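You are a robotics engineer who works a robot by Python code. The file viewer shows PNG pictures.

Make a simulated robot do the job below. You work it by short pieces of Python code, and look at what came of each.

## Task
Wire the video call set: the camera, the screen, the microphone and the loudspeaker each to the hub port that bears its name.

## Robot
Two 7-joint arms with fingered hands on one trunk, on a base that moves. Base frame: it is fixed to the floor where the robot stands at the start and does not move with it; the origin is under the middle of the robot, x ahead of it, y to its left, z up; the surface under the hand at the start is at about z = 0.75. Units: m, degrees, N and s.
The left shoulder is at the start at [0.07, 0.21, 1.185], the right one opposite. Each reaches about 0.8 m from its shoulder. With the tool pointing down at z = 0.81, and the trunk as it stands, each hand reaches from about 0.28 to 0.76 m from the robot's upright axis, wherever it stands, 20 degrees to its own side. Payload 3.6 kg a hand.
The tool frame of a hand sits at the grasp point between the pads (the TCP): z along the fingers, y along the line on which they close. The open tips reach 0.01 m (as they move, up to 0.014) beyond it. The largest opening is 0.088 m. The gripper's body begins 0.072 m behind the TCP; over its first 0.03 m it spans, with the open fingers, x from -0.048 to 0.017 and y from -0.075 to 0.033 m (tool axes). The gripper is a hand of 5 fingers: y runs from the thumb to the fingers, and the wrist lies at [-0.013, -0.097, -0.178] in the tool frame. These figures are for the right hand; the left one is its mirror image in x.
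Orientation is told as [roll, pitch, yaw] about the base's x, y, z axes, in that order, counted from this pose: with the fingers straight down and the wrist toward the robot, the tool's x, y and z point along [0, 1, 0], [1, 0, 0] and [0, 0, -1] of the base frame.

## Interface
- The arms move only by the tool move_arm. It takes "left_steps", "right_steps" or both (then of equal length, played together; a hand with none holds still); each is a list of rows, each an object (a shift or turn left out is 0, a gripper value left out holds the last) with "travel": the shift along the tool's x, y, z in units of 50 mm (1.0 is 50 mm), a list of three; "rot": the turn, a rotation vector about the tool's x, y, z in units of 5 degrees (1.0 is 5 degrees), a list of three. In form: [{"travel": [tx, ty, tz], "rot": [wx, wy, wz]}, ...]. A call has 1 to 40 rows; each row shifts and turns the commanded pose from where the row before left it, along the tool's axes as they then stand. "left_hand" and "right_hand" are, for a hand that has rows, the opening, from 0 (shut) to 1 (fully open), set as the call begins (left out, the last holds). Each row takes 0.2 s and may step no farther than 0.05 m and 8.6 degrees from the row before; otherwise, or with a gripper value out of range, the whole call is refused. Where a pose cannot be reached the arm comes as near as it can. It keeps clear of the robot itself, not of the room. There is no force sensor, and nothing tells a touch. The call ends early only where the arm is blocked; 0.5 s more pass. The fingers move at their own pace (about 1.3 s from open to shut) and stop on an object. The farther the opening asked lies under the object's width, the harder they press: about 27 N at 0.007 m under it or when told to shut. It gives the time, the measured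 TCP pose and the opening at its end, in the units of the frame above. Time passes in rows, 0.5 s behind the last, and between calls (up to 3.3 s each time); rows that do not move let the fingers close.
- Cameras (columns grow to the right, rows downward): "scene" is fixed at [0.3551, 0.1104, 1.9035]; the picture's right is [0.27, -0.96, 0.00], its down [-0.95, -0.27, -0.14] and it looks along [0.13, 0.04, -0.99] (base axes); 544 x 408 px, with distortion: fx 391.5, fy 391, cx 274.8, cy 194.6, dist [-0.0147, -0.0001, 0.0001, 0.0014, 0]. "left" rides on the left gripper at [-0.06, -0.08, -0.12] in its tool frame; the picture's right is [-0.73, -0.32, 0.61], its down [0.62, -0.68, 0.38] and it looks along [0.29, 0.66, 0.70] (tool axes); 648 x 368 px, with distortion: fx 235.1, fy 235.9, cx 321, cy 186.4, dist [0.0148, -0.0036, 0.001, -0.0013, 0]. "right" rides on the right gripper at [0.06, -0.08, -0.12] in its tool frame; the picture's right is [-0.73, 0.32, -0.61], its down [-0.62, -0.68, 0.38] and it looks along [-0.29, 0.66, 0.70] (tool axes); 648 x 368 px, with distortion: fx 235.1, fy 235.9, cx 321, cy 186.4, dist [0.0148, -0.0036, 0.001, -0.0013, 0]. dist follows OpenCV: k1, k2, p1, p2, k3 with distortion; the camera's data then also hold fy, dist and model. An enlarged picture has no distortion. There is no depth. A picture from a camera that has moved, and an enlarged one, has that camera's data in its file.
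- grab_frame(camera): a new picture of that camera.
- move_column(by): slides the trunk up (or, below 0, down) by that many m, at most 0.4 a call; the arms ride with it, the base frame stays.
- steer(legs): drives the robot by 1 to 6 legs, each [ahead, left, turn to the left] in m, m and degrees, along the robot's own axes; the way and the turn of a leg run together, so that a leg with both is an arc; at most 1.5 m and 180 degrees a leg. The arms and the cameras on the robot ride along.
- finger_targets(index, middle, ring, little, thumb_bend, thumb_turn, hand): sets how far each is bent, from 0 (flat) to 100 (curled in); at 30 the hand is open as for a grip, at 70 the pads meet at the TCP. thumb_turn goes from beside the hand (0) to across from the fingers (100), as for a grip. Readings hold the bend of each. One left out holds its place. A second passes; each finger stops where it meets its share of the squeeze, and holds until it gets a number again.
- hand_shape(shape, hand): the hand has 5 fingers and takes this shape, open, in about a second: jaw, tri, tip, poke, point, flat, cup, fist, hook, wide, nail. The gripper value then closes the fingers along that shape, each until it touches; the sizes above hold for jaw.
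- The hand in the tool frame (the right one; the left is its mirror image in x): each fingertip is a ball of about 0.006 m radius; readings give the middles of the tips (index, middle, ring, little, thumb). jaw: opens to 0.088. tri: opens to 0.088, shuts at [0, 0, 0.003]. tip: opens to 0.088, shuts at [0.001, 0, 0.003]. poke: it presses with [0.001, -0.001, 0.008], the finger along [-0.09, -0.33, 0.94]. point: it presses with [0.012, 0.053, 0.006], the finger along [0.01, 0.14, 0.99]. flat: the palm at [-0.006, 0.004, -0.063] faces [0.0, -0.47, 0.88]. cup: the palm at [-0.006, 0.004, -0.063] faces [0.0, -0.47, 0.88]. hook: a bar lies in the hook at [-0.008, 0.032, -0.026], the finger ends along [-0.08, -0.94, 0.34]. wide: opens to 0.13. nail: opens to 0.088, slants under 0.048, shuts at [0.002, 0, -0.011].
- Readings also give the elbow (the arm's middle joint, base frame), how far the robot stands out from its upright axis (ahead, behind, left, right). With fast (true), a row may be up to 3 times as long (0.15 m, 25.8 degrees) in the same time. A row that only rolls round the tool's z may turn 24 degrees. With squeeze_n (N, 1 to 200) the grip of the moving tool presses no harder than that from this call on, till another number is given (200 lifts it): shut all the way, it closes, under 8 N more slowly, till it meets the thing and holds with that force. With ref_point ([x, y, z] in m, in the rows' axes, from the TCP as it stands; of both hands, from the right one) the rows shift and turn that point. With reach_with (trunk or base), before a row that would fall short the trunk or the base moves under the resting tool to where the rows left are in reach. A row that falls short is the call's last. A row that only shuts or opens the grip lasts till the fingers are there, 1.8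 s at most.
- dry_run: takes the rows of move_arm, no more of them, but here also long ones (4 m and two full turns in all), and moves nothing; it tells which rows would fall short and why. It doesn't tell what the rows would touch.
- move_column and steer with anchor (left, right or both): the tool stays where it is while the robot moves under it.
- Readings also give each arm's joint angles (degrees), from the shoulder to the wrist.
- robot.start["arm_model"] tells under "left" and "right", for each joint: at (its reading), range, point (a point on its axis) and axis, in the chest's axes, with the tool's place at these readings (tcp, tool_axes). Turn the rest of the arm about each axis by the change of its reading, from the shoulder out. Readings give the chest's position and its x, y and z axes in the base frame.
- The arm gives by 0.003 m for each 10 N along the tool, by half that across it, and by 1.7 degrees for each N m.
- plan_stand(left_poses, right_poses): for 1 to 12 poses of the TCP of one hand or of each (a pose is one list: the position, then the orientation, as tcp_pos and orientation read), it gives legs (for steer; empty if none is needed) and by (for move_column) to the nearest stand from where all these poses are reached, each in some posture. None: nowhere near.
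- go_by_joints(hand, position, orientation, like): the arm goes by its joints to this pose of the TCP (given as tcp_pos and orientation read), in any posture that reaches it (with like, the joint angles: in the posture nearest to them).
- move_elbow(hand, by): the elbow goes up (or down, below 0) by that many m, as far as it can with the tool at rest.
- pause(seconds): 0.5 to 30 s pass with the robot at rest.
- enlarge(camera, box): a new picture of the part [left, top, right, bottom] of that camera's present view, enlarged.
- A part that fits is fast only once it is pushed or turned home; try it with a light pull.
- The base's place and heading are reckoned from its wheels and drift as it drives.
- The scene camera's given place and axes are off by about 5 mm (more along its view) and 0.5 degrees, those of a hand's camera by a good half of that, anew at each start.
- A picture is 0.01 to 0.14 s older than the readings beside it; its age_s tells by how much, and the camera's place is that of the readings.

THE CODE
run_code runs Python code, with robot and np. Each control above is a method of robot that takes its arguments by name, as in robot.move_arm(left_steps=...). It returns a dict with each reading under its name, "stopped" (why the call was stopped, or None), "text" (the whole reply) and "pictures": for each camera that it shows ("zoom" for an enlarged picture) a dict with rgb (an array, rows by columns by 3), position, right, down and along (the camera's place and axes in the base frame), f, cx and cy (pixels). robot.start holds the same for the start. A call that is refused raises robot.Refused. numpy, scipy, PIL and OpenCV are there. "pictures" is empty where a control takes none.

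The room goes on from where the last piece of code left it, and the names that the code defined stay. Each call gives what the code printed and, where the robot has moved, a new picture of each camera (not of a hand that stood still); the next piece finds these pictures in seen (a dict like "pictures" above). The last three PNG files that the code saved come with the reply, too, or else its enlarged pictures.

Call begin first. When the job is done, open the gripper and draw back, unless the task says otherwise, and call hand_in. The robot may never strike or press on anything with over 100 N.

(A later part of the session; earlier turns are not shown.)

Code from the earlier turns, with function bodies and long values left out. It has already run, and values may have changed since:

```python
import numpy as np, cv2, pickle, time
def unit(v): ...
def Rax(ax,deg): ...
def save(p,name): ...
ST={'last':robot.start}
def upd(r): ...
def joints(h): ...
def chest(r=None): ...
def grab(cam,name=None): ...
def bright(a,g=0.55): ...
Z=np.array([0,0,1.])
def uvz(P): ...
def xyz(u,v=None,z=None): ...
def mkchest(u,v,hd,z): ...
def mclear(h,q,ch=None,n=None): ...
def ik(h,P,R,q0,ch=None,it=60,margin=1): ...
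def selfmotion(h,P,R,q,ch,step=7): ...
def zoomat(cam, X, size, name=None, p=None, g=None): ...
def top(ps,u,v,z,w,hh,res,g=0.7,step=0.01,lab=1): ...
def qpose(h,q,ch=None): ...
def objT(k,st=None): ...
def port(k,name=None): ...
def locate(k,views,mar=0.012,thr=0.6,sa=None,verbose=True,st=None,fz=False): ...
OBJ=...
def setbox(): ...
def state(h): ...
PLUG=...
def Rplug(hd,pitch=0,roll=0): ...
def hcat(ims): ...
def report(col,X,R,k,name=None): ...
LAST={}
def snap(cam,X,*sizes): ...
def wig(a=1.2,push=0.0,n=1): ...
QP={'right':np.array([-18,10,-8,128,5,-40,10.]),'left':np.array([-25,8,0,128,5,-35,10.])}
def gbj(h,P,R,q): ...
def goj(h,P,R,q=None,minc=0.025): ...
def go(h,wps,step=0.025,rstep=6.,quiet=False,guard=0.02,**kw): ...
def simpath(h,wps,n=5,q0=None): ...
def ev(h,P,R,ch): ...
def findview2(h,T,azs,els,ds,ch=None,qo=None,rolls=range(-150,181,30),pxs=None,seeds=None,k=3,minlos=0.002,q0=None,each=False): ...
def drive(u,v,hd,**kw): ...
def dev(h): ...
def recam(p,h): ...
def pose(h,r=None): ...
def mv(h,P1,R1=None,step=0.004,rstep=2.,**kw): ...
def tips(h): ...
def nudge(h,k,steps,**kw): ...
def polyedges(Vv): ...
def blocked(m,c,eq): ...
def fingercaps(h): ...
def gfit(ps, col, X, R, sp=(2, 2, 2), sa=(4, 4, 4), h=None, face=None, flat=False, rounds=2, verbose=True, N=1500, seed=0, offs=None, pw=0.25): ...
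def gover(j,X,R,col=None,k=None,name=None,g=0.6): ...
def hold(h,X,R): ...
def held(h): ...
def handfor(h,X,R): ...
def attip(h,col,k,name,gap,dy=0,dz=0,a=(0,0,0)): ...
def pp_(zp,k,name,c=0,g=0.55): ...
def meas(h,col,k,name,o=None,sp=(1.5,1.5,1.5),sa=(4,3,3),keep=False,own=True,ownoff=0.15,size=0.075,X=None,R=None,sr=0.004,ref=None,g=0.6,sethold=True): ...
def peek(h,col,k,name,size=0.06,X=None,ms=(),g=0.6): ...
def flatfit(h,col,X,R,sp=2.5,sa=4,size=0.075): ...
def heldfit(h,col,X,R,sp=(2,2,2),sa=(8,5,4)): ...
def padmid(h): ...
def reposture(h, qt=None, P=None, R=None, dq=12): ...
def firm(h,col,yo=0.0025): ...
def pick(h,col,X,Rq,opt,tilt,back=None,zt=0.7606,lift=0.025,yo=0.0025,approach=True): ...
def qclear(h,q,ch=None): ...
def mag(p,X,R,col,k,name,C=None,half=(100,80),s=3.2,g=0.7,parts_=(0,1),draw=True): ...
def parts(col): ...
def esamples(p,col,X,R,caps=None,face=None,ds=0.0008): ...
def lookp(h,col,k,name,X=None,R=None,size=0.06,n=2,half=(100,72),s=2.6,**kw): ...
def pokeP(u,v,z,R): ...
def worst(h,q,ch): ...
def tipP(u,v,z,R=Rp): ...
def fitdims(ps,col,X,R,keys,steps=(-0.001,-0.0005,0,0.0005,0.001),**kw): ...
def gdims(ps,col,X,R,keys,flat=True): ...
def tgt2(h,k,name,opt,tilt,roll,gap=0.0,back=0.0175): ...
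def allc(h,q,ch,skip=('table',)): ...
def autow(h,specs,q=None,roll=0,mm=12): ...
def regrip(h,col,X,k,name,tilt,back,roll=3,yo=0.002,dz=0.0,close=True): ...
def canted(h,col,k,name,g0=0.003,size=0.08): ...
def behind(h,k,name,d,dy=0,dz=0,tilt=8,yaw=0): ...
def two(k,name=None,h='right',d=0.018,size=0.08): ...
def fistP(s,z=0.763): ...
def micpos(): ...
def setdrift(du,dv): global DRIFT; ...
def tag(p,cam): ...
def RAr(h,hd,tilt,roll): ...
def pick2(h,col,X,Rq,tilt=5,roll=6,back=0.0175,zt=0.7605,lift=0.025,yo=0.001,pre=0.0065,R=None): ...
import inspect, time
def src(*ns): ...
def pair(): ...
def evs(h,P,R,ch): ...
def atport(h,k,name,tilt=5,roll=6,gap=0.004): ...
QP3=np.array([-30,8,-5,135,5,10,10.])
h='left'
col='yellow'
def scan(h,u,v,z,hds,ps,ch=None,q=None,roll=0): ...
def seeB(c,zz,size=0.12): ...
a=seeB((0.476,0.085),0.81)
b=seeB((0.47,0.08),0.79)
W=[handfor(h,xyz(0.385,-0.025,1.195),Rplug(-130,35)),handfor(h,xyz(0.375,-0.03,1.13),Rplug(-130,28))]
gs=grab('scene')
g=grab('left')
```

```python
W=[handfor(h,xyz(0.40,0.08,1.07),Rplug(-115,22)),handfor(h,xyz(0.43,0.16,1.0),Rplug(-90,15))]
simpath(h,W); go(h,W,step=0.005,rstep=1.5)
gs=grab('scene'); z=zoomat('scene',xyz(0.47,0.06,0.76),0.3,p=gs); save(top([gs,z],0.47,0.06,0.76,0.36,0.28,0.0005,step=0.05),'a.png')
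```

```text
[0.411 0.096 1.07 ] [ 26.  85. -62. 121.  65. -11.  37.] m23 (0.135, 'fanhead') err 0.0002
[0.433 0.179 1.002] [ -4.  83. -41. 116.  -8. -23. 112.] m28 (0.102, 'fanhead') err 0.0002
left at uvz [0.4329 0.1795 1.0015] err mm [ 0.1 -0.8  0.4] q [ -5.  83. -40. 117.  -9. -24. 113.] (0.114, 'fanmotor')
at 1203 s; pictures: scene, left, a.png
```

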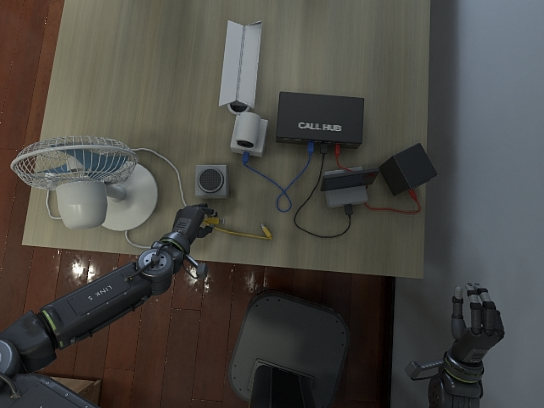

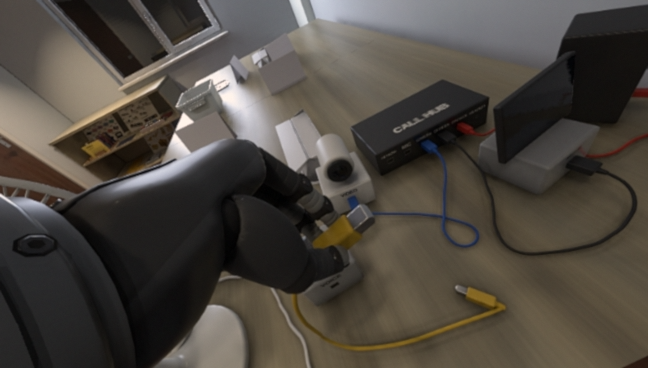

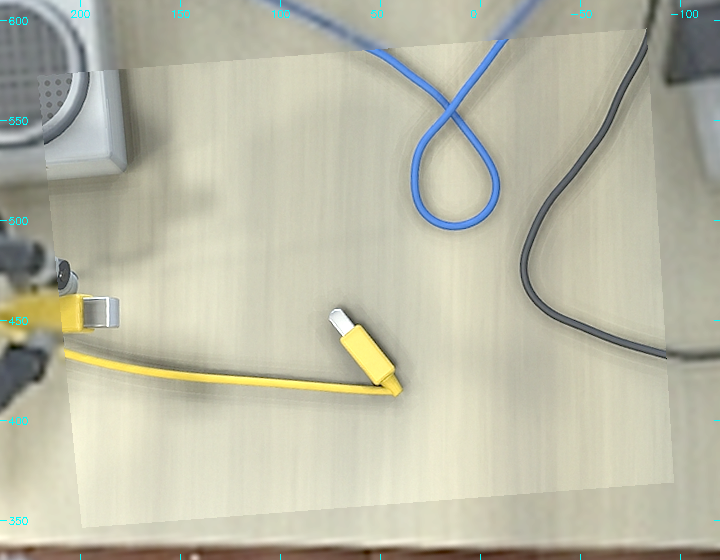

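```python
g=grab('left'); 
for k in('hub','scr','mic'):
    locate(k,[snap('left',port(k),0.25)])
for st in[(-0.04,-0.055,-13.3),(0.02,-0.055,-13.3),(0.02,-0.055,-5),(0.06,-0.065,-13.3),(0.06,-0.065,-5),(0.1,-0.065,-13.3)]:
    for zc in(1.395,1.34):
        ch=mkchest(*st,zc); P,R=attip(h,col,'mic',None,0); print(st,zc,evs(h,P,R,ch))
```

```text
hub [ 0.6952 -0.0757 -0.8236] moved mm [-8.8 -2.7] deg -0.67 dz 0.0 NET/0:0.98,0.1 MIC/0:0.99,0.0 CAM/0:0.80,0.1 SCR/0:0.79,0.1 SPK/0:0.80,0.1 HEA/0:0.90,0.0 t1/0:0.97,0.1 t2/0:0.97,0.0 t3/0:0.98,0.0 t4/0:0.97,0.0
scr not seen
mic not seen
(-0.04, -0.055, -13.3) 1.395 m19 arm0.107 [28, -3, 33, 33, 108, 61, -63] {'mic': 0.011}
(-0.04, -0.055, -13.3) 1.34 m12 arm0.107 [22, -11, 35, 59, -69, -67, 99] {'mic': 0.011}
(0.02, -0.055, -13.3) 1.395 m14 arm0.107 [11, -7, 25, 58, 119, 66, -71] {'mic': 0.011}
(0.02, -0.055, -13.3) 1.34 m9 arm0.107 [8, -12, 27, 75, -61, -72, 97] {'mic': 0.011}
(0.02, -0.055, -5) 1.395 m13 arm0.107 [17, -7, 14, 48, -61, -68, 114] {'mic': 0.011}
(0.02, -0.055, -5) 1.34 m8 arm0.107 [12, -13, 17, 68, -62, -73, 100] {'mic': 0.011}
(0.06, -0.065, -13.3) 1.395 m13 arm0.107 [3, -9, 24, 68, -59, -66, 106] {'mic': 0.011}
(0.06, -0.065, -13.3) 1.34 m9 arm0.107 [0, -14, 26, 84, 122, 71, -85] {'mic': 0.011}
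(0.06, -0.065, -5) 1.395 m12 arm0.107 [7, -8, 13, 61, -59, -68, 110] {'mic': 0.011}
(0.06, -0.065, -5) 1.34 m8 arm0.107 [4, -14, 17, 78, 120, 72, -83] {'mic': 0.011}
(0.1, -0.065, -13.3) 1.395 m11 arm0.107 [-4, -11, 23, 76, -58, -66, 106] {'mic': 0.011}
(0.1, -0.065, -13.3) 1.34 m7 arm0.107 [-7, -15, 24, 91, -57, -71, 95] {'mic': 0.011}
at 1203 s; pictures: 2054_zoom.png, 2056_zoom.png, 2058_zoom.png
```

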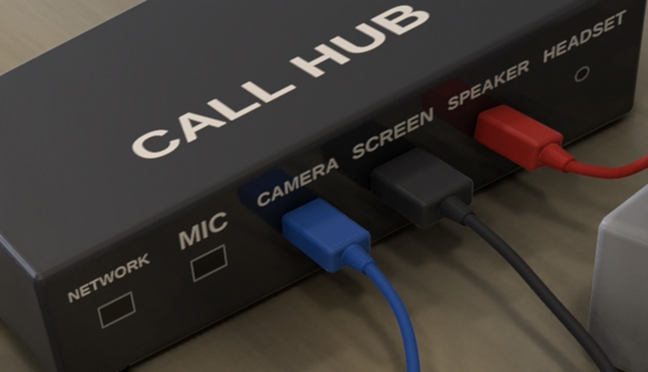

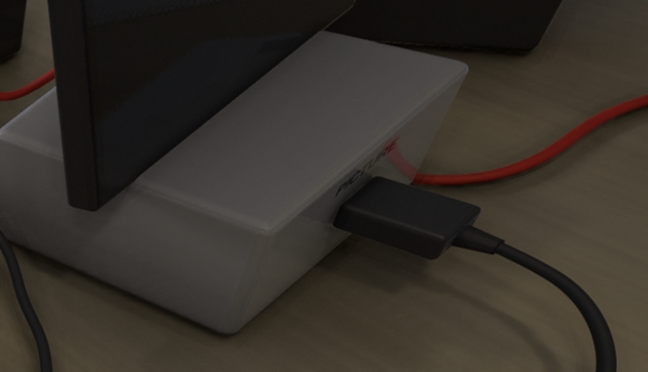

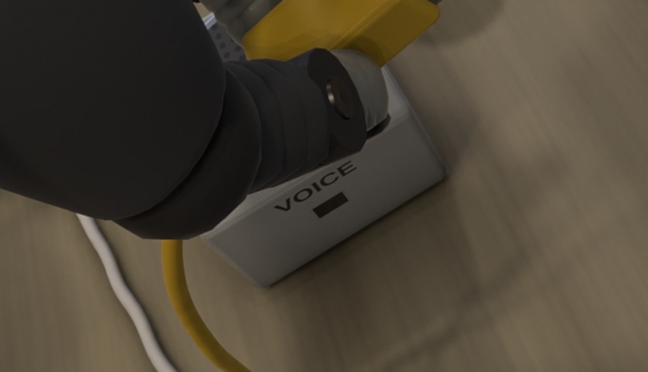

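```python
setdrift(-0.002,-0.007); print(OBJ)
W=[handfor(h,xyz(0.43,0.17,0.9),Rplug(-70,10)),handfor(h,xyz(0.435,0.18,0.83),Rplug(-40,3)),attip(h,col,'mic',None,55,-22,8,(-14,0,0))]
q=simpath(h,W); go(h,W,step=0.008,rstep=2.5)
gbj(h,*W[-1],joints(h))
X,R=held(h); X,R,im=heldfit(h,col,X,R); report(col,X,R,'mic')
v1=snap('left',port('mic'),0.1); st=locate('mic',[v1]); save(hcat([im,bright(v1[1])]),'a.png'); print(tips(h))
```

```text
{'hub': array([ 0.696, -0.075, -0.15 ]), 'cam': array([ 0.652,  0.132, -5.7  ]), 'scr': array([ 0.5205, -0.175 , 12.4   ]), 'mic': array([0.512, 0.219, 5.2  ]), 'spk': array([ 0.5828, -0.3527, 31.4   ])}
[0.427 0.188 0.904] [ -6.  62. -42. 105. -16. -43. 114.] m38 (0.107, 'fanhead') err 0.0000
[0.423 0.194 0.836] [ -1.  41. -41.  90. -17. -68. 117.] m13 (0.075, 'mic') err 0.0000
[0.429 0.2   0.799] [  5.  18. -22.  68. -25. -80. 119.] m1 (0.065, 'mic') err 0.0002
left at uvz [0.4304 0.1985 0.7992] err mm [-1.   1.3  0. ] q [  6.  20. -27.  69. -21. -81. 123.] (0.159, 'table')
gfit 248 [233] [0.4462 0.195  0.7936] [-8.5  3.3 -5.2] moved [-0.3  0.8  1.1] [-5.2 -3.3  0.1] offs 
in tool [-16.8  -1.8   7. ]
TIP (in,left,up) mm [-55.12 -21.06   9.85] FRONT [-67.73 -17.98   9.1 ] ypr [-13.7   3.3  -5.2]
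mic [0.5144 0.2178 5.2   ] moved mm [ 2.4 -1.2] deg 0.00 dz -0.0 all/0:0.93,0.0 txt/0:0.94,0.0
[[-5.8, 9.4, 4.9], [10.4, 9.6, 4.5], [0.0, -12.9, 2.5]]
at 1216 s; pictures: scene, left, a.png
```

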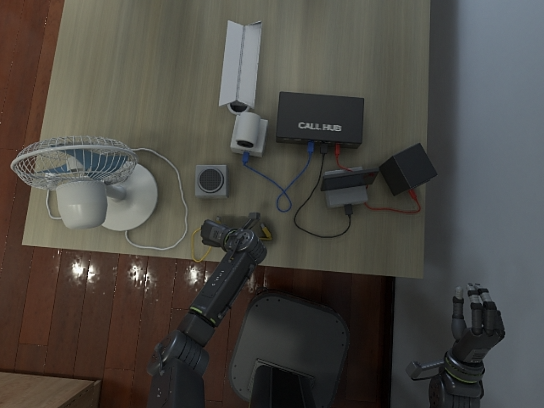

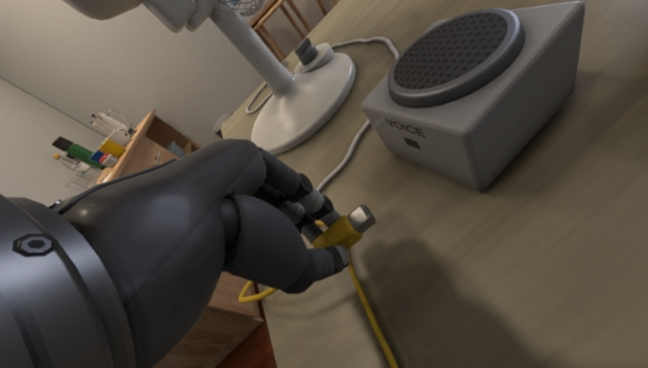

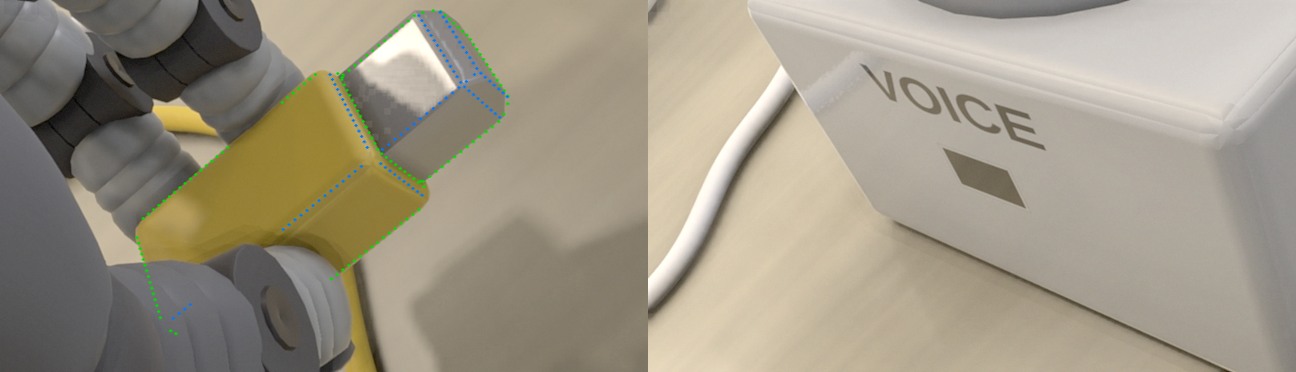

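```python
OBJ['mic']=np.r_[st[:2],4.8]; setbox('mic') if 'k' in inspect.signature(setbox).parameters else setbox()
W=[attip(h,col,'mic',None,30,-6,2,(-5,0,-2)),attip(h,col,'mic',None,14),attip(h,col,'mic',None,0),attip(h,col,'mic',None,-10)]
q=simpath(h,W)
for P,R in W[1:]: print(evs(h,P,R,chest()))
qq=ik(h,*W[2],q)[0]
T=port('mic')-objT('mic')[1][:,0]*0.005
vs=findview2('right',T,[-100,-110,-120,-130],[12,20],[0.18,0.22,0.26,0.32],qo=qq,k=8,each=True,rolls=range(-165,181,15),seeds=[np.array([25,17,-80,72,-60,35,-26.]),np.array([-11,-11,-20,62,67,-28,30.])])
```

```text
[0.455 0.211 0.793] [ 16.  11. -16.  50. -30. -80. 120.] m1 (0.039, 'mic') err 0.0000
[0.47  0.216 0.791] [ 25.   9. -15.  33. -32. -78. 126.] m3 (0.023, 'mic') err 0.0000
[0.484 0.217 0.791] [ 31.   7. -16.  21. -32. -73. 128.] m8 (0.01, 'mic') err 0.0002
[0.494 0.218 0.791] [ 39.   6. -16.   6. -35. -66. 132.] m4 (0.002, 'mic') err 0.0044
m16 arm0.109 [28, -6, 39, 33, -83, -64, 116] {'mic': 0.023}
m19 arm0.103 [35, -4, 52, 21, -99, -62, 122] {'mic': 0.009}
None
0.95 (-130, 20, 0.32, -165, (110, 150)) tcp [0.336 0.14  0.921] [ 13. -11. -62.  49. -61.  31. -61.] (0.123, 'table') gap 0.059
0.92 (-120, 20, 0.32, -165, (120, 280)) tcp [0.335 0.109 0.864] [ 32. -10. -87.  41. -68.  36. -29.] (0.095, 'table') gap 0.062
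0.50 (-130, 12, 0.32, -150, (120, 280)) tcp [0.321 0.133 0.862] [ 20. -15. -69.  31. -56.  37. -49.] (0.081, 'table') gap 0.088
0.29 (-110, 20, 0.32, 180, (120, 280)) tcp [0.354 0.072 0.84 ] [ 34. -17. -77.  21. -76.  48. -55.] (0.071, 'table') gap 0.071
at 1216 s; pictures: none, as the robot has not moved
```

```python
for st in[(0.0,-0.065,-13.3),(0.03,-0.065,-13.3),(0.03,-0.09,-13.3),(0.03,-0.09,-22),(0.06,-0.09,-22),(0.03,-0.11,-13.3)]:
    ch=mkchest(*st,1.4); print(st,mclear('right',QP3,ch),mclear('right',QP['right'],ch))
    for gp in(25,-13): print('     ',evs(h,*attip(h,col,'mic',None,gp,0,0,(0,0,-1)),ch))
```

```text
(0.0, -0.065, -13.3) (0.152, 'wall') (0.141, 'wall')
      m14 arm0.114 [14, -9, 29, 53, 110, 66, -70] {}
      m16 arm0.099 [23, -5, 33, 38, 105, 64, -65] {'mic': -0.004}
(0.03, -0.065, -13.3) (0.152, 'wall') (0.141, 'wall')
      m12 arm0.114 [7, -11, 27, 61, -67, -67, 108] {}
      m14 arm0.099 [15, -8, 29, 50, 111, 66, -69] {'mic': -0.004}
(0.03, -0.09, -13.3) (0.127, 'wall') (0.116, 'wall')
      m14 arm0.114 [7, -9, 29, 62, 114, 65, -74] {}
      m16 arm0.099 [15, -6, 32, 51, -69, -64, 108] {'mic': -0.004}
(0.03, -0.09, -22) (0.091, 'wall') (0.082, 'wall')
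      m14 arm0.114 [1, -6, 33, 68, 121, 67, -75] {}
      m16 arm0.099 [9, -4, 37, 59, 117, 65, -75] {'mic': -0.004}
(0.06, -0.09, -22) (0.091, 'wall') (0.082, 'wall')
      m13 arm0.114 [-4, -9, 33, 73, -59, -66, 104] {}
      m15 arm0.099 [4, -8, 39, 66, -63, -64, 103] {'mic': -0.004}
(0.03, -0.11, -13.3) (0.107, 'wall') (0.096, 'wall')
      m15 arm0.114 [6, -6, 27, 62, 118, 65, -75] {}
      m18 arm0.099 [15, -4, 32, 51, 112, 63, -73] {'mic': -0.004}
at 1216 s; pictures: none, as the robot has not moved
```

```python
go(h,[handfor(h,xyz(0.445,0.17,0.81),Rplug(-45,3,-5))],step=0.008,rstep=2.5)
drive(0.03,-0.095,-13.3,anchor='left'); print(ST['last']['stopped']); state(h); state('right')
P,R=attip(h,col,'mic',None,50,-20,6,(-14,0,-1)); e=ev(h,P,R,chest()); print(e)
q=simpath(h,[(P,R)]); go(h,[(P,R)],step=0.008,rstep=2.5); gbj(h,P,R,joints(h))
X,R=held(h); X,R,im=heldfit(h,col,X,R); report(col,X,R,'mic')
v1=snap('left',port('mic'),0.1); st=locate('mic',[v1]); save(hcat([im,bright(v1[1])]),'a.png'); print(tips(h),ST['last']['left_elbow'])
```

```text
left at uvz [0.4344 0.1838 0.8157] err mm [0. 0. 0.] q [ -6.  27. -24.  84. -25. -60.  98.] (0.174, 'table')
base [  0.0286  -0.0926 -13.3376] [0.0453, -0.0867, -1.9]
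None
left uvz [0.4341 0.1849 0.8152] ori [-4.9 -7.1 52.4] w 0.0087 q [-20.  32. -21.  94. -28. -58. 104.] clear (0.057, 'table') arm (0.174, 'table') chest z 1.392
right uvz [ 0.3974 -0.3417  1.2183] ori [ 38.5 -74.7 -25.9] w 0.0262 q [-30.   8.  -5. 136.   3.  10.  12.] clear (0.124, 'wall') arm (0.124, 'wall') chest z 1.392
(16.25914945760662, 0.147, array([ -6.7164,  -6.7409,  16.8399,  77.0519, -57.3785, -63.0308,  97.2324]))
[0.437 0.2   0.797] [ -7.  16. -13.  77. -34. -80. 115.] m1 (0.059, 'mic') err 0.0002
left at uvz [0.4393 0.1988 0.7975] err mm [-2.3  1.5 -0.3] q [ -9.  11.  -7.  78. -39. -77. 110.] (0.147, 'table')
gfit 246 [226] [0.4535 0.196  0.7903] [-9.1  0.6  3.5] moved [ 0.   0.3 -0.2] [ 4.5 -0.5  0.2] offs 
in tool [-16.8  -1.6   7.3]
TIP (in,left,up) mm [-49.89 -19.73   5.94] FRONT [-62.51 -16.61   5.81] ypr [-13.9   0.6   3.5]
mic [0.5145 0.2178 4.8   ] moved mm [ 0.1 -0. ] deg 0.00 dz -0.0 all/0:0.92,0.0 txt/0:0.94,0.0
[[-5.8, 9.4, 4.9], [10.4, 9.6, 4.5], [0.0, -12.9, 2.5]] [0.1095, 0.1777, 1.0917]
at 1226 s; pictures: scene, right, left, a.png
```

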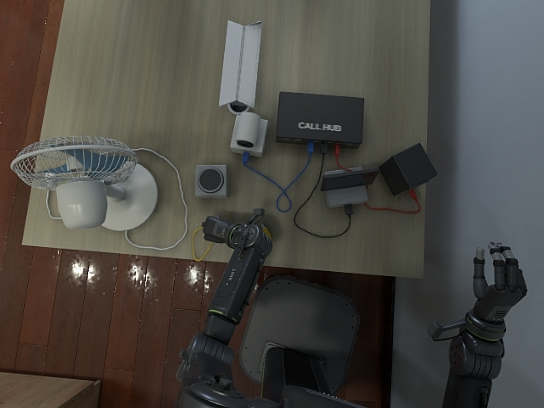

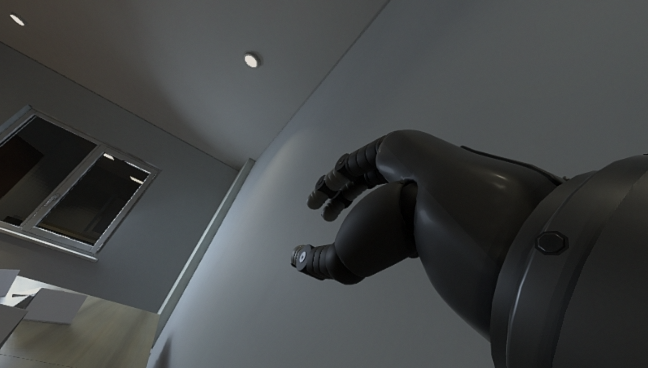

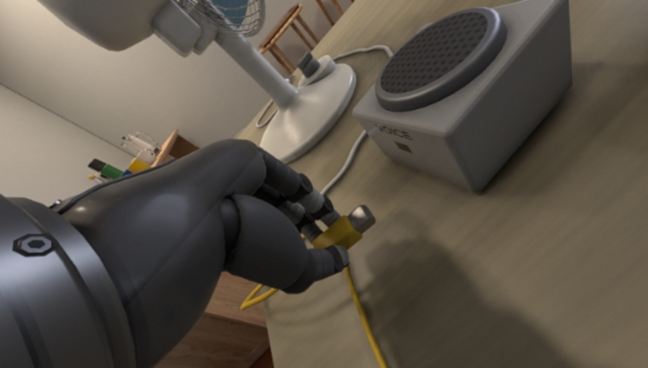

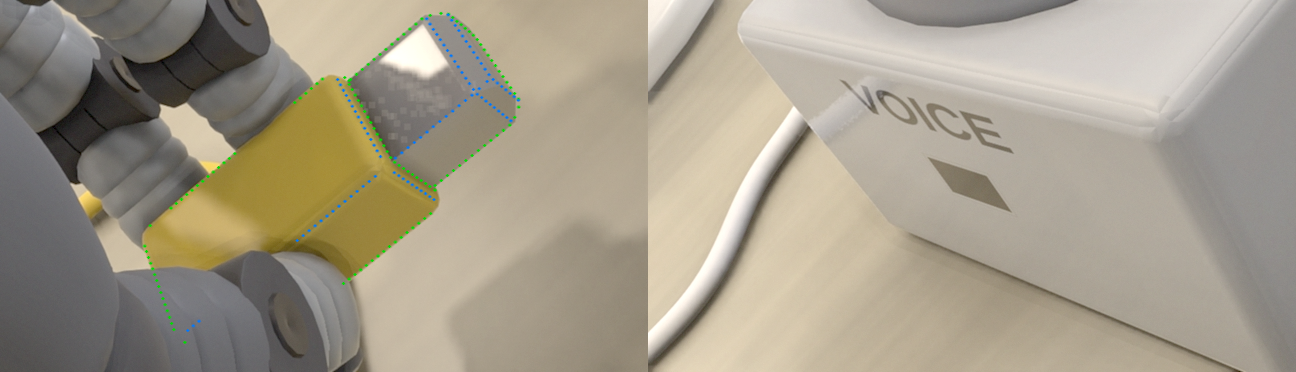

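```python
W=[attip(h,col,'mic',None,30,-6,2,(-5,0,0)),attip(h,col,'mic',None,14)]
q=simpath(h,W); go(h,W,step=0.006,rstep=2)
e=ev(h,*W[-1],chest()); print(e,joints(h))
qq=ik(h,*attip(h,col,'mic',None,5),joints(h))[0]
T=port('mic')-objT('mic')[1][:,0]*0.005
vs=findview2('right',T,[-100,-110,-120,-130],[12,20],[0.2,0.24,0.28,0.32],qo=qq,k=8,each=True,rolls=range(-165,181,15),seeds=[np.array([25,17,-80,72,-60,35,-26.]),np.array([-11,-11,-20,62,67,-28,30.])])
```

```text
[0.455 0.211 0.793] [ -3.  10.  -2.  72. -34. -79. 111.] m2 (0.039, 'mic') err 0.0000
[0.47  0.216 0.791] [  2.   9.  -0.  65. -35. -80. 113.] m1 (0.023, 'mic') err 0.0001
left at uvz [0.4705 0.2162 0.7915] err mm [ 0. -0.  0.] q [  2.   9.  -0.  66. -35. -80. 113.] (0.111, 'mic')
(14.967324395818036, 0.11, array([  7.162 ,  -8.0327,  29.6935,  65.1581, 120.1053,  65.7801, -80.5343])) [  2.2   9.4  -0.2  65.6 -34.6 -80.  113. ]
0.98 (-130, 20, 0.32, -30, (110, 150)) tcp [0.469 0.001 0.865] [ 11. -10. -60.  42.  38.  30. -24.] (0.086, 'screen') gap 0.049
0.94 (-120, 12, 0.32, -150, (120, 280)) tcp [0.339 0.102 0.862] [ 20. -10. -77.  41. -59.  40. -44.] (0.08, 'table') gap 0.059
0.92 (-110, 20, 0.32, -165, (120, 280)) tcp [0.357 0.08  0.864] [ 32.  -8. -91.  48. -70.  39. -29.] (0.095, 'table') gap 0.049
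0.92 (-120, 20, 0.32, 165, (110, 150)) tcp [0.322 0.108 0.873] [ 15.  -6. -77.  51. -72.  28. -74.] (0.089, 'table') gap 0.070
0.86 (-130, 12, 0.32, -150, (120, 280)) tcp [0.321 0.133 0.862] [ 11. -12. -73.  45. -62.  28. -45.] (0.081, 'table') gap 0.057
0.60 (-100, 20, 0.32, 180, (120, 280)) tcp [0.381 0.047 0.84 ] [ 35. -14. -88.  30. -72.  50. -54.] (0.07, 'screen') gap 0.073
0.57 (-110, 12, 0.32, -165, (120, 280)) tcp [0.353 0.072 0.838] [ 26. -14. -78.  26. -62.  49. -58.] (0.067, 'table') gap 0.082
at 1228 s; pictures: scene, left
```

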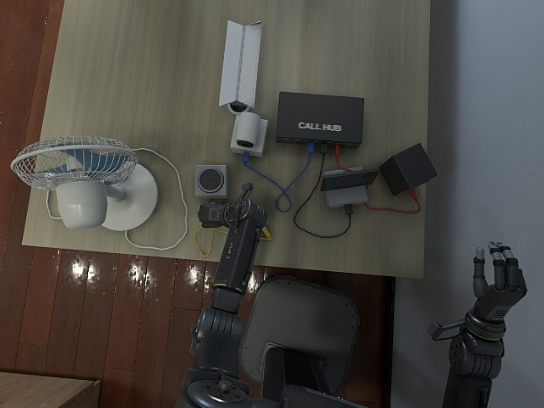

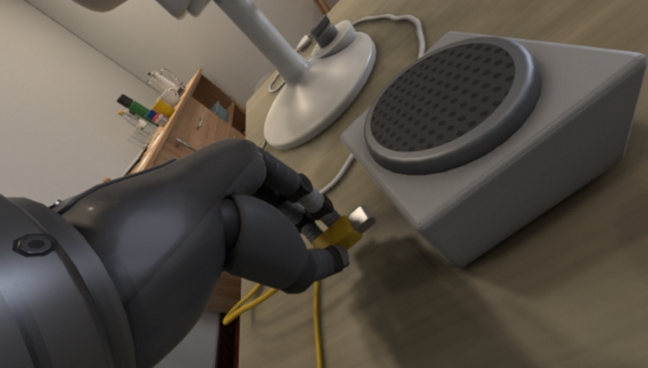

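```python
P,R=pose(h); sm=selfmotion(h,P,R,joints(h),chest(),step=5)
sm=[x for x in sm if abs(x[4]-joints(h)[4])<40]; qb=min(sm,key=lambda x:abs(x[1]+1)); print(qb.round(0),qclear(h,qb))
# deviation of the tool along the joint line
print(max(np.linalg.norm(qpose(h,joints(h)+(qb-joints(h))*t)[0]-P) for t in np.linspace(0,1,9)))
gbj(h,P,R,qb); print(joints(h),dev(h))
qq=ik(h,*attip(h,col,'mic',None,5),joints(h))[0]
vs=findview2('right',T,[-110,-120,-130],[12,20],[0.28,0.32],qo=qq,k=8,each=True,rolls=range(-165,181,15),seeds=[np.array([25,17,-80,72,-60,35,-26.]),np.array([-11,-11,-20,62,67,-28,30.])])
```

```text
[  4.  -2.  19.  65. -51. -72. 104.] (0.023, 'mic')
0.005604389045893797
[  3.8  -1.8  18.2  65.9 -50.3 -71.8 103.8] (array([-0.7,  0.6,  0.5]), array([-0.05, -0.18,  0.09]))
0.98 (-130, 20, 0.32, -30, (110, 150)) tcp [0.469 0.001 0.865] [ 11. -10. -60.  43.  38.  30. -24.] (0.086, 'screen') gap 0.049
0.94 (-120, 12, 0.32, -150, (120, 280)) tcp [0.339 0.102 0.862] [ 20. -10. -77.  41. -59.  40. -43.] (0.08, 'table') gap 0.050
0.92 (-120, 20, 0.32, 165, (110, 150)) tcp [0.322 0.108 0.873] [ 15.  -6. -77.  51. -72.  28. -74.] (0.089, 'table') gap 0.059
0.91 (-110, 20, 0.32, 180, (120, 280)) tcp [0.354 0.072 0.84 ] [ 32.  -7. -95.  48. -79.  33. -33.] (0.071, 'table') gap 0.058
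0.87 (-130, 12, 0.32, -150, (120, 280)) tcp [0.321 0.133 0.862] [ 11. -12. -73.  45. -62.  27. -44.] (0.081, 'table') gap 0.048
0.58 (-110, 12, 0.32, -165, (120, 280)) tcp [0.353 0.072 0.838] [ 26. -14. -78.  27. -62.  49. -58.] (0.067, 'table') gap 0.075
at 1229 s; pictures: scene
```

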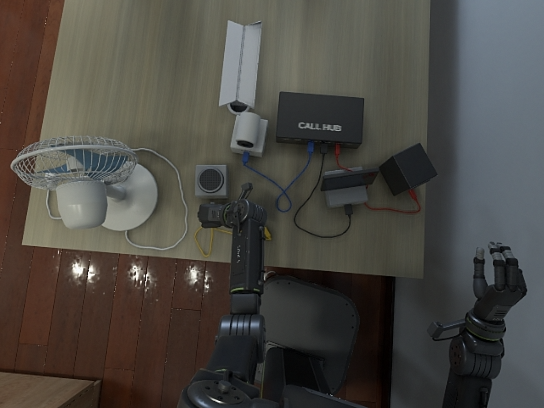

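```python
P,R,q=vs[1]; goj('right',P,R,q)
gbj(h,*attip(h,col,'mic',None,14),joints(h))
X,R=meas(h,col,'mic',None,sa=(6,3,3))
r=gdims(LAST['pp'],col,X,R,['w','h','tw','th','L'],flat=False)
```

```text
Traceback (most recent call last):
  File "code296", line 1, in <module>
    P,R,q=vs[1]; goj('right',P,R,q)
                 ~~~^^^^^^^^^^^^^^^
Refused: it found no way there; nothing moved
at 1232 s; pictures: scene, right
```

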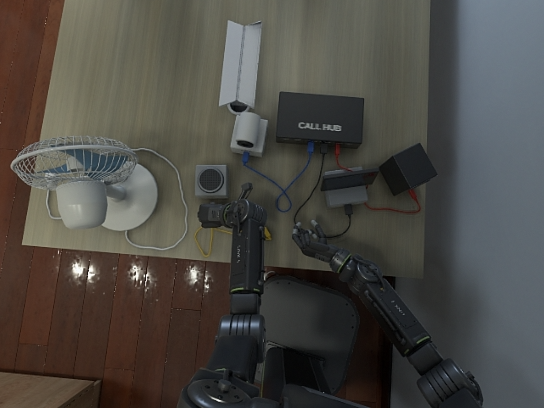

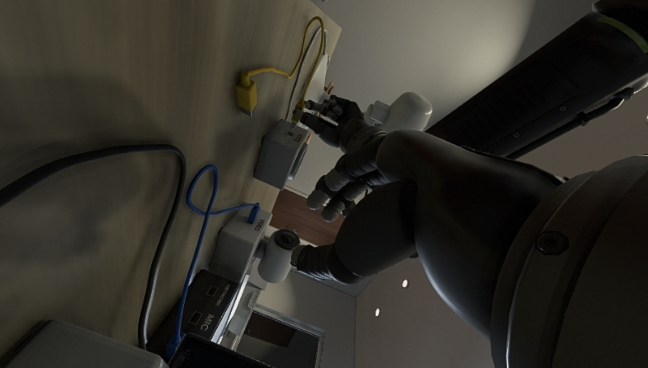

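```python
state('right'); g=grab('right'); d=uvz(g['position']-port('mic')); print(d,np.linalg.norm(d),np.degrees(np.arctan2(d[1],d[0])),np.degrees(np.arcsin(d[2]/np.linalg.norm(d))))
gbj(h,*attip(h,col,'mic',None,14),joints(h))
X,R=meas(h,col,'mic',None,sa=(6,3,3))
```

```text
right uvz [ 0.4474 -0.0514  0.8591] ori [-69.8  -3.3 118.2] w 0.0262 q [ 11.   4. -56.  58. -42.  24. -27.] clear (0.07, 'table') arm (0.122, 'table') chest z 1.392
[-0.1681 -0.3832  0.0554] 0.42214717838875687 -113.68245418952988 7.547713817760977
port mic MIC right off mm [ 0.84 -1.59] score 0.65
gfit 330 [131, 229] [0.4878 0.2154 0.7841] [ 3.   1.  -7.2] moved [ 0.3 -0.2 -0.4] [-7.2 -0.9 -1.8] offs [ 0.  -0.  -0.2 -0. ]
TIP (in,left,up) mm [-13.7   -0.55  -0.18] FRONT [-26.69  -0.15  -0.41] ypr [-1.8  1.  -7.2]
in tool [-17.2  -1.8   7.7]
at 1232 s; pictures: scene, a.png
```

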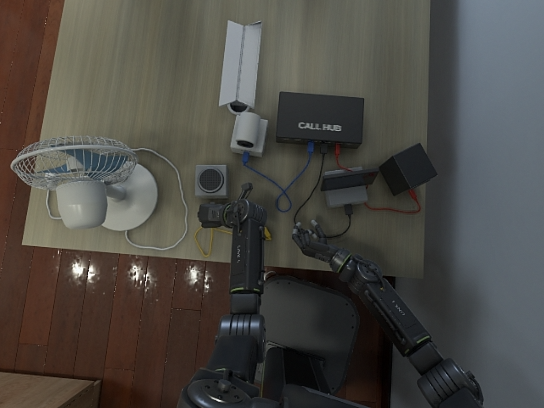

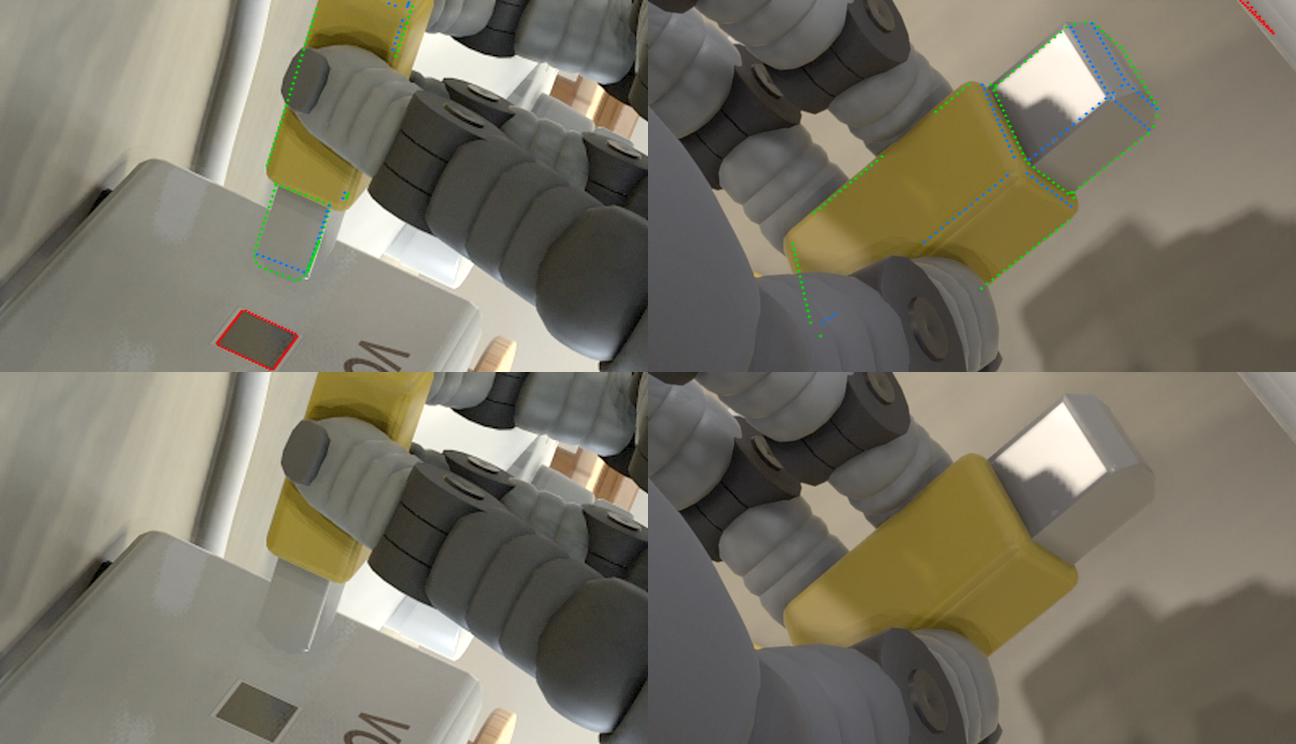

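```python
P,R_=pose('right'); dv=unit(port('mic')-g['position'])*0.075+Z*0.012
simpath('right',[(P+dv,R_)]); go('right',[(P+dv,R_)],step=0.01); upd(robot.pause(seconds=1))
X,R=held(h); R=R@Rax([1,0,0],5)
X,R=meas(h,col,'mic',None,X=X,R=R,sa=(6,3,3),size=0.065)
r=gdims(LAST['pp'],col,X,R,['w','h','tw','th','L'],flat=False); src('mag')
```

```text
[0.477 0.017 0.861] [ 16. -12. -52.  37. -42.  27. -34.] m11 (0.027, 'arm') err 0.0001
right at uvz [0.4773 0.0167 0.8612] err mm [ 0.  0. -0.] q [ 27.  -6. -86.  40.  18.  24. -62.] (0.125, 'table')
port mic MIC right off mm [-0.37 -1.08] score 0.67
gfit 342 [122, 235] [0.4878 0.215  0.7853] [3.7 1.5 2.5] moved [ 0.  -0.5  1.2] [ 4.7 -0.5  0.7] offs [-0.  0. -0.  0.]
TIP (in,left,up) mm [-13.71  -0.85   1.12] FRONT [-26.7   -0.6    0.76] ypr [-1.1  1.5  2.5]
in tool [-17.2  -2.1   6.4]
0.8191727657178979 [ 0.99 -0.42 -0.71] {'w': np.float64(15.91), 'h': np.float64(12.55), 'tw': np.float64(12.07), 'th': np.float64(7.13), 'L': np.float64(13.91)}
# none mag
at 1237 s; pictures: scene, right, a.png
```

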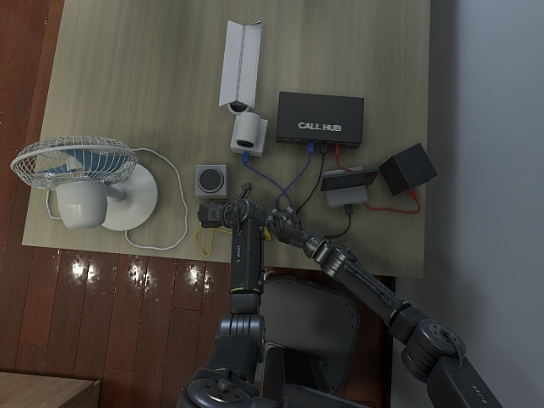

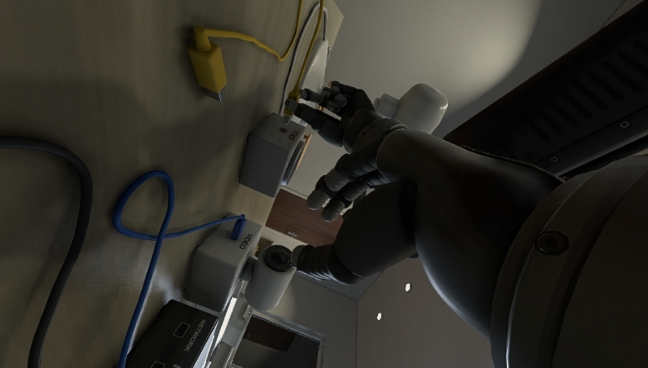

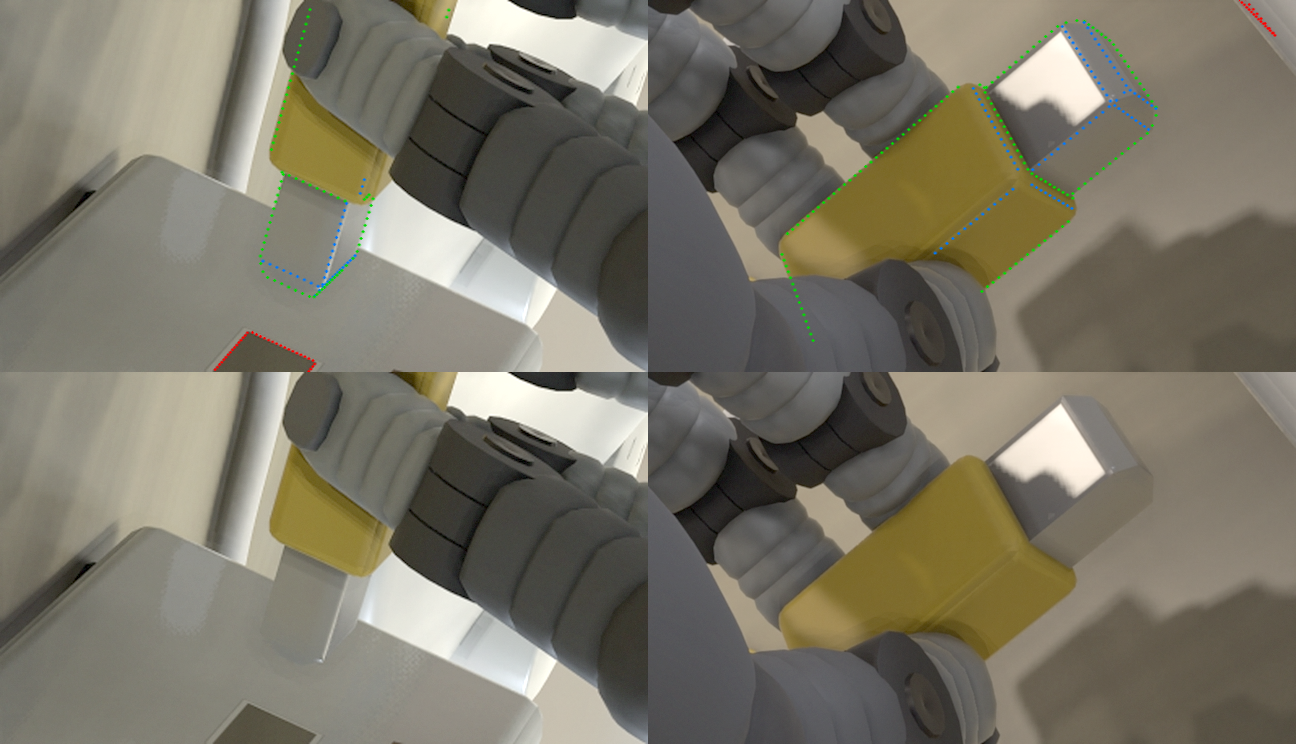

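```python
import io,contextlib
ps=LAST['ps']; O,Ro=objT('mic'); Xa,Ra=X.copy(),R.copy(); res=[]
t0=time.time()
for w_,h_ in[(15.4,11.5),(15,12),(14.5,12),(14.5,12.5),(15,12.5),(14.5,11.5)]:
  for tw_,th_ in[(11.9,7.7),(11.5,8)]:
    PLUG[col].update(w=w_/1000,h=h_/1000,tw=tw_/1000,th=th_/1000,L=0.013)
    f=io.StringIO()
    with contextlib.redirect_stdout(f):
        X,R=gfit(ps,col,Xa-Z*0.0005,Ra@Rax([1,0,0],-3),(1,1,1),(5,2,2),h=h,face=(port('mic'),Ro[:,0]),offs=[1e-3,0.15],N=700); report(col,X,R,'mic')
    o=f.getvalue().split('\n'); print(w_,h_,tw_,th_,o[0][:22],o[1])
print(time.time()-t0)
zb=zoomat('right',xyz(0.44,0.06,0.76),0.07); save(bright(zb),'a.png')
```

```text
15.4 11.5 11.9 7.7 gfit 343 [122, 235] [0 TIP (in,left,up) mm [-13.7   -0.86   1.12] FRONT [-26.7   -0.61   0.76] ypr [-1.1  1.6  2.4]
15.4 11.5 11.5 8 gfit 339 [125, 239] [0 TIP (in,left,up) mm [-13.86  -0.96   1.18] FRONT [-26.85  -0.61   0.71] ypr [-1.5  2.1  1.4]
15 12 11.9 7.7 gfit 367 [130, 237] [0 TIP (in,left,up) mm [-13.69  -0.79   1.07] FRONT [-26.69  -0.6    0.83] ypr [-0.8  1.   2.3]
15 12 11.5 8 gfit 349 [123, 242] [0 TIP (in,left,up) mm [-13.75  -0.92   1.13] FRONT [-26.74  -0.66   0.77] ypr [-1.1  1.6  1.2]
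14.5 12 11.9 7.7 gfit 351 [130, 236] [0 TIP (in,left,up) mm [-13.64  -0.91   1.06] FRONT [-26.63  -0.69   0.84] ypr [-1.  1.  2.]
14.5 12 11.5 8 gfit 347 [133, 241] [0 TIP (in,left,up) mm [-13.69  -1.08   1.11] FRONT [-26.69  -0.79   0.8 ] ypr [-1.3  1.4  0.8]
14.5 12.5 11.9 7.7 gfit 367 [129, 239] [0 TIP (in,left,up) mm [-13.64  -0.85   1.08] FRONT [-26.63  -0.64   0.84] ypr [-1.   1.1  1.7]
14.5 12.5 11.5 8 gfit 364 [117, 244] [0 TIP (in,left,up) mm [-13.68  -1.13   1.05] FRONT [-26.67  -0.78   0.86] ypr [-1.6  0.9  0.4]
15 12.5 11.9 7.7 gfit 352 [114, 241] [0 TIP (in,left,up) mm [-13.64  -0.81   1.2 ] FRONT [-26.64  -0.57   0.85] ypr [-1.1  1.5  0.8]
15 12.5 11.5 8 gfit 345 [108, 245] [0 TIP (in,left,up) mm [-13.72  -0.98   1.06] FRONT [-26.72  -0.65   0.82] ypr [-1.5  1.1  0.5]
14.5 11.5 11.9 7.7 gfit 313 [131, 234] [0 TIP (in,left,up) mm [-13.68  -1.03   1.13] FRONT [-26.67  -0.78   0.77] ypr [-1.1  1.6  2.2]
14.5 11.5 11.5 8 gfit 312 [135, 237] [0 TIP (in,left,up) mm [-13.58  -1.17   0.89] FRONT [-26.58  -0.86   0.86] ypr [-1.4  0.1  2.5]
40.60874700546265
at 1237 s; pictures: a.png
```

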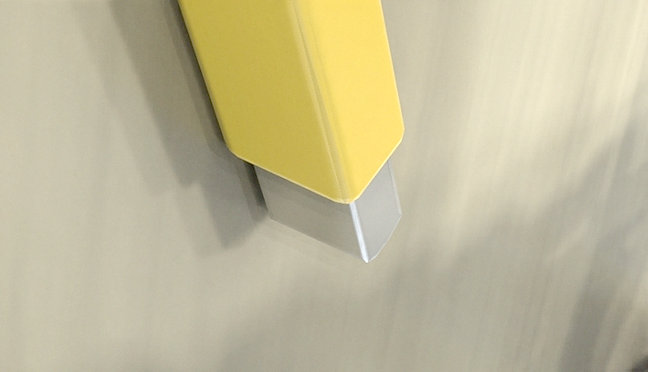

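```python
PLUG[col].update(w=0.0149,h=0.0121,tw=0.0118,th=0.0077,L=0.013)
X,R=meas(h,col,'mic',None,X=Xa,R=Ra,sa=(3,2,2),size=0.08)
mv(h,*attip(h,col,'mic',None,4),0.003)
X,R=meas(h,col,'mic',None,sa=(3,2,2),size=0.07); print(dev(h),joints(h))
```

```text
port mic MIC right off mm [-0.37 -1.08] score 0.68
gfit 371 [134, 235] [0.4878 0.215  0.7854] [4.  1.  2.3] moved [-0.  -0.   0.1] [-0.1  0.6  0.3] offs [-0.   0.   0.1  0. ]
TIP (in,left,up) mm [-13.71  -0.8    1.1 ] FRONT [-26.71  -0.62   0.88] ypr [-0.8  1.   2.3]
in tool [-17.2  -2.1   6.3]
port mic MIC right off mm [-0.38 -1.02] score 0.44
gfit 346 [116, 236] [0.4979 0.2162 0.7839] [3.9 0.2 0.3] moved [ 0.4 -0.2 -0.6] [ 0.3 -0.2 -0.9] offs [-0.   0.  -0.4  0. ]
TIP (in,left,up) mm [-3.57 -0.45 -0.52] FRONT [-16.57  -0.24  -0.56] ypr [-0.9  0.2  0.3]
in tool [-17.6  -2.3   6.9]
(array([ 1. ,  0.9, -0.7]), array([ 0.05, -0.3 ,  0.02])) [  5.9  -1.   19.4  64.2 -47.9 -71.6 102.1]
at 1238 s; pictures: scene, left, a.png
```

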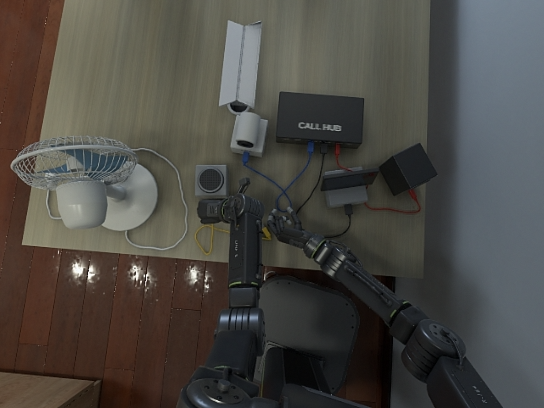

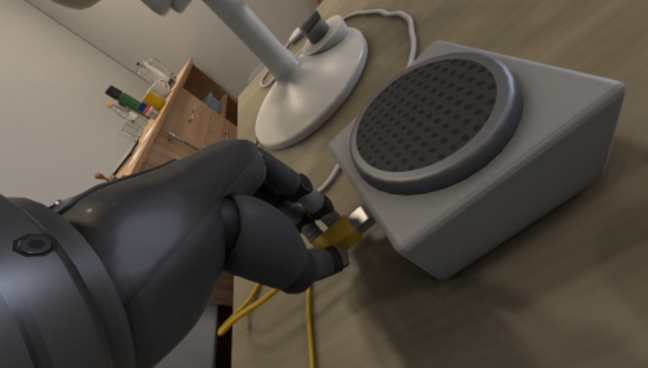

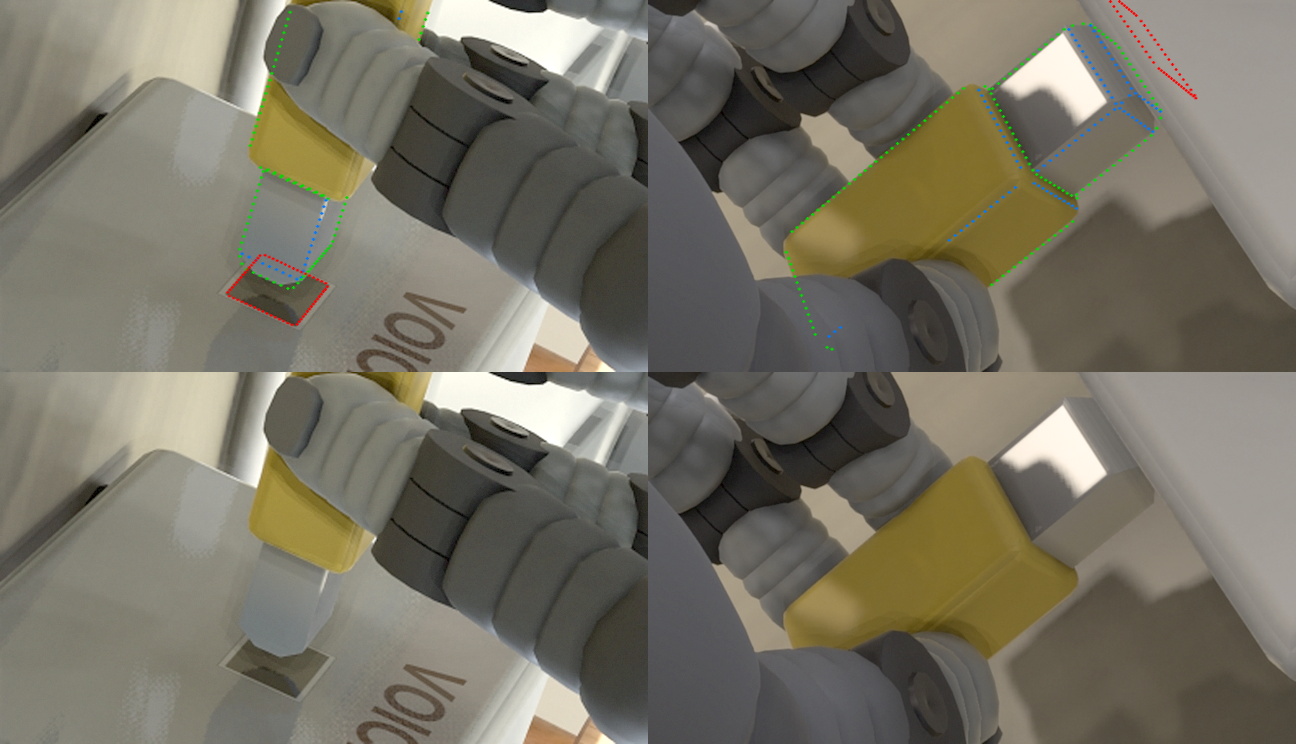

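```python
mv(h,*attip(h,col,'mic',None,0.8,0.0,0.1),0.0015)
a=lookp(h,col,'mic',None); print(dev(h))
nudge(h,'mic',[(1,0,0)]*4+wig(0.6,2.5,1))
b=lookp(h,col,'mic',None); c=canted(h,col,'mic',None,0.008); zl=zoomat('left',port('mic')-Ro[:,0]*0.016,0.07)
save(hcat([a,b]),'a.png'); save(hcat([c,bright(zl)]),'b.png')
```

```text
(array([ 0.1,  1.2, -0.7]), array([-0.23,  0.1 , -0.06]))
nudge [6.5 0.  0. ] lag [ 0.2  0.7 -0.8] [-0.1  0.1 -0.1] [[-5.8, 9.4, 4.9], [10.4, 9.6, 4.5], [0.0, -12.9, 2.5]]
TIP (in,left,up) mm [ 3.32  1.3  -0.39] FRONT [-9.61  0.    0.01] ypr [ 5.7 -1.8  0.6]
at 1242 s; pictures: scene, left, a.png, b.png
```

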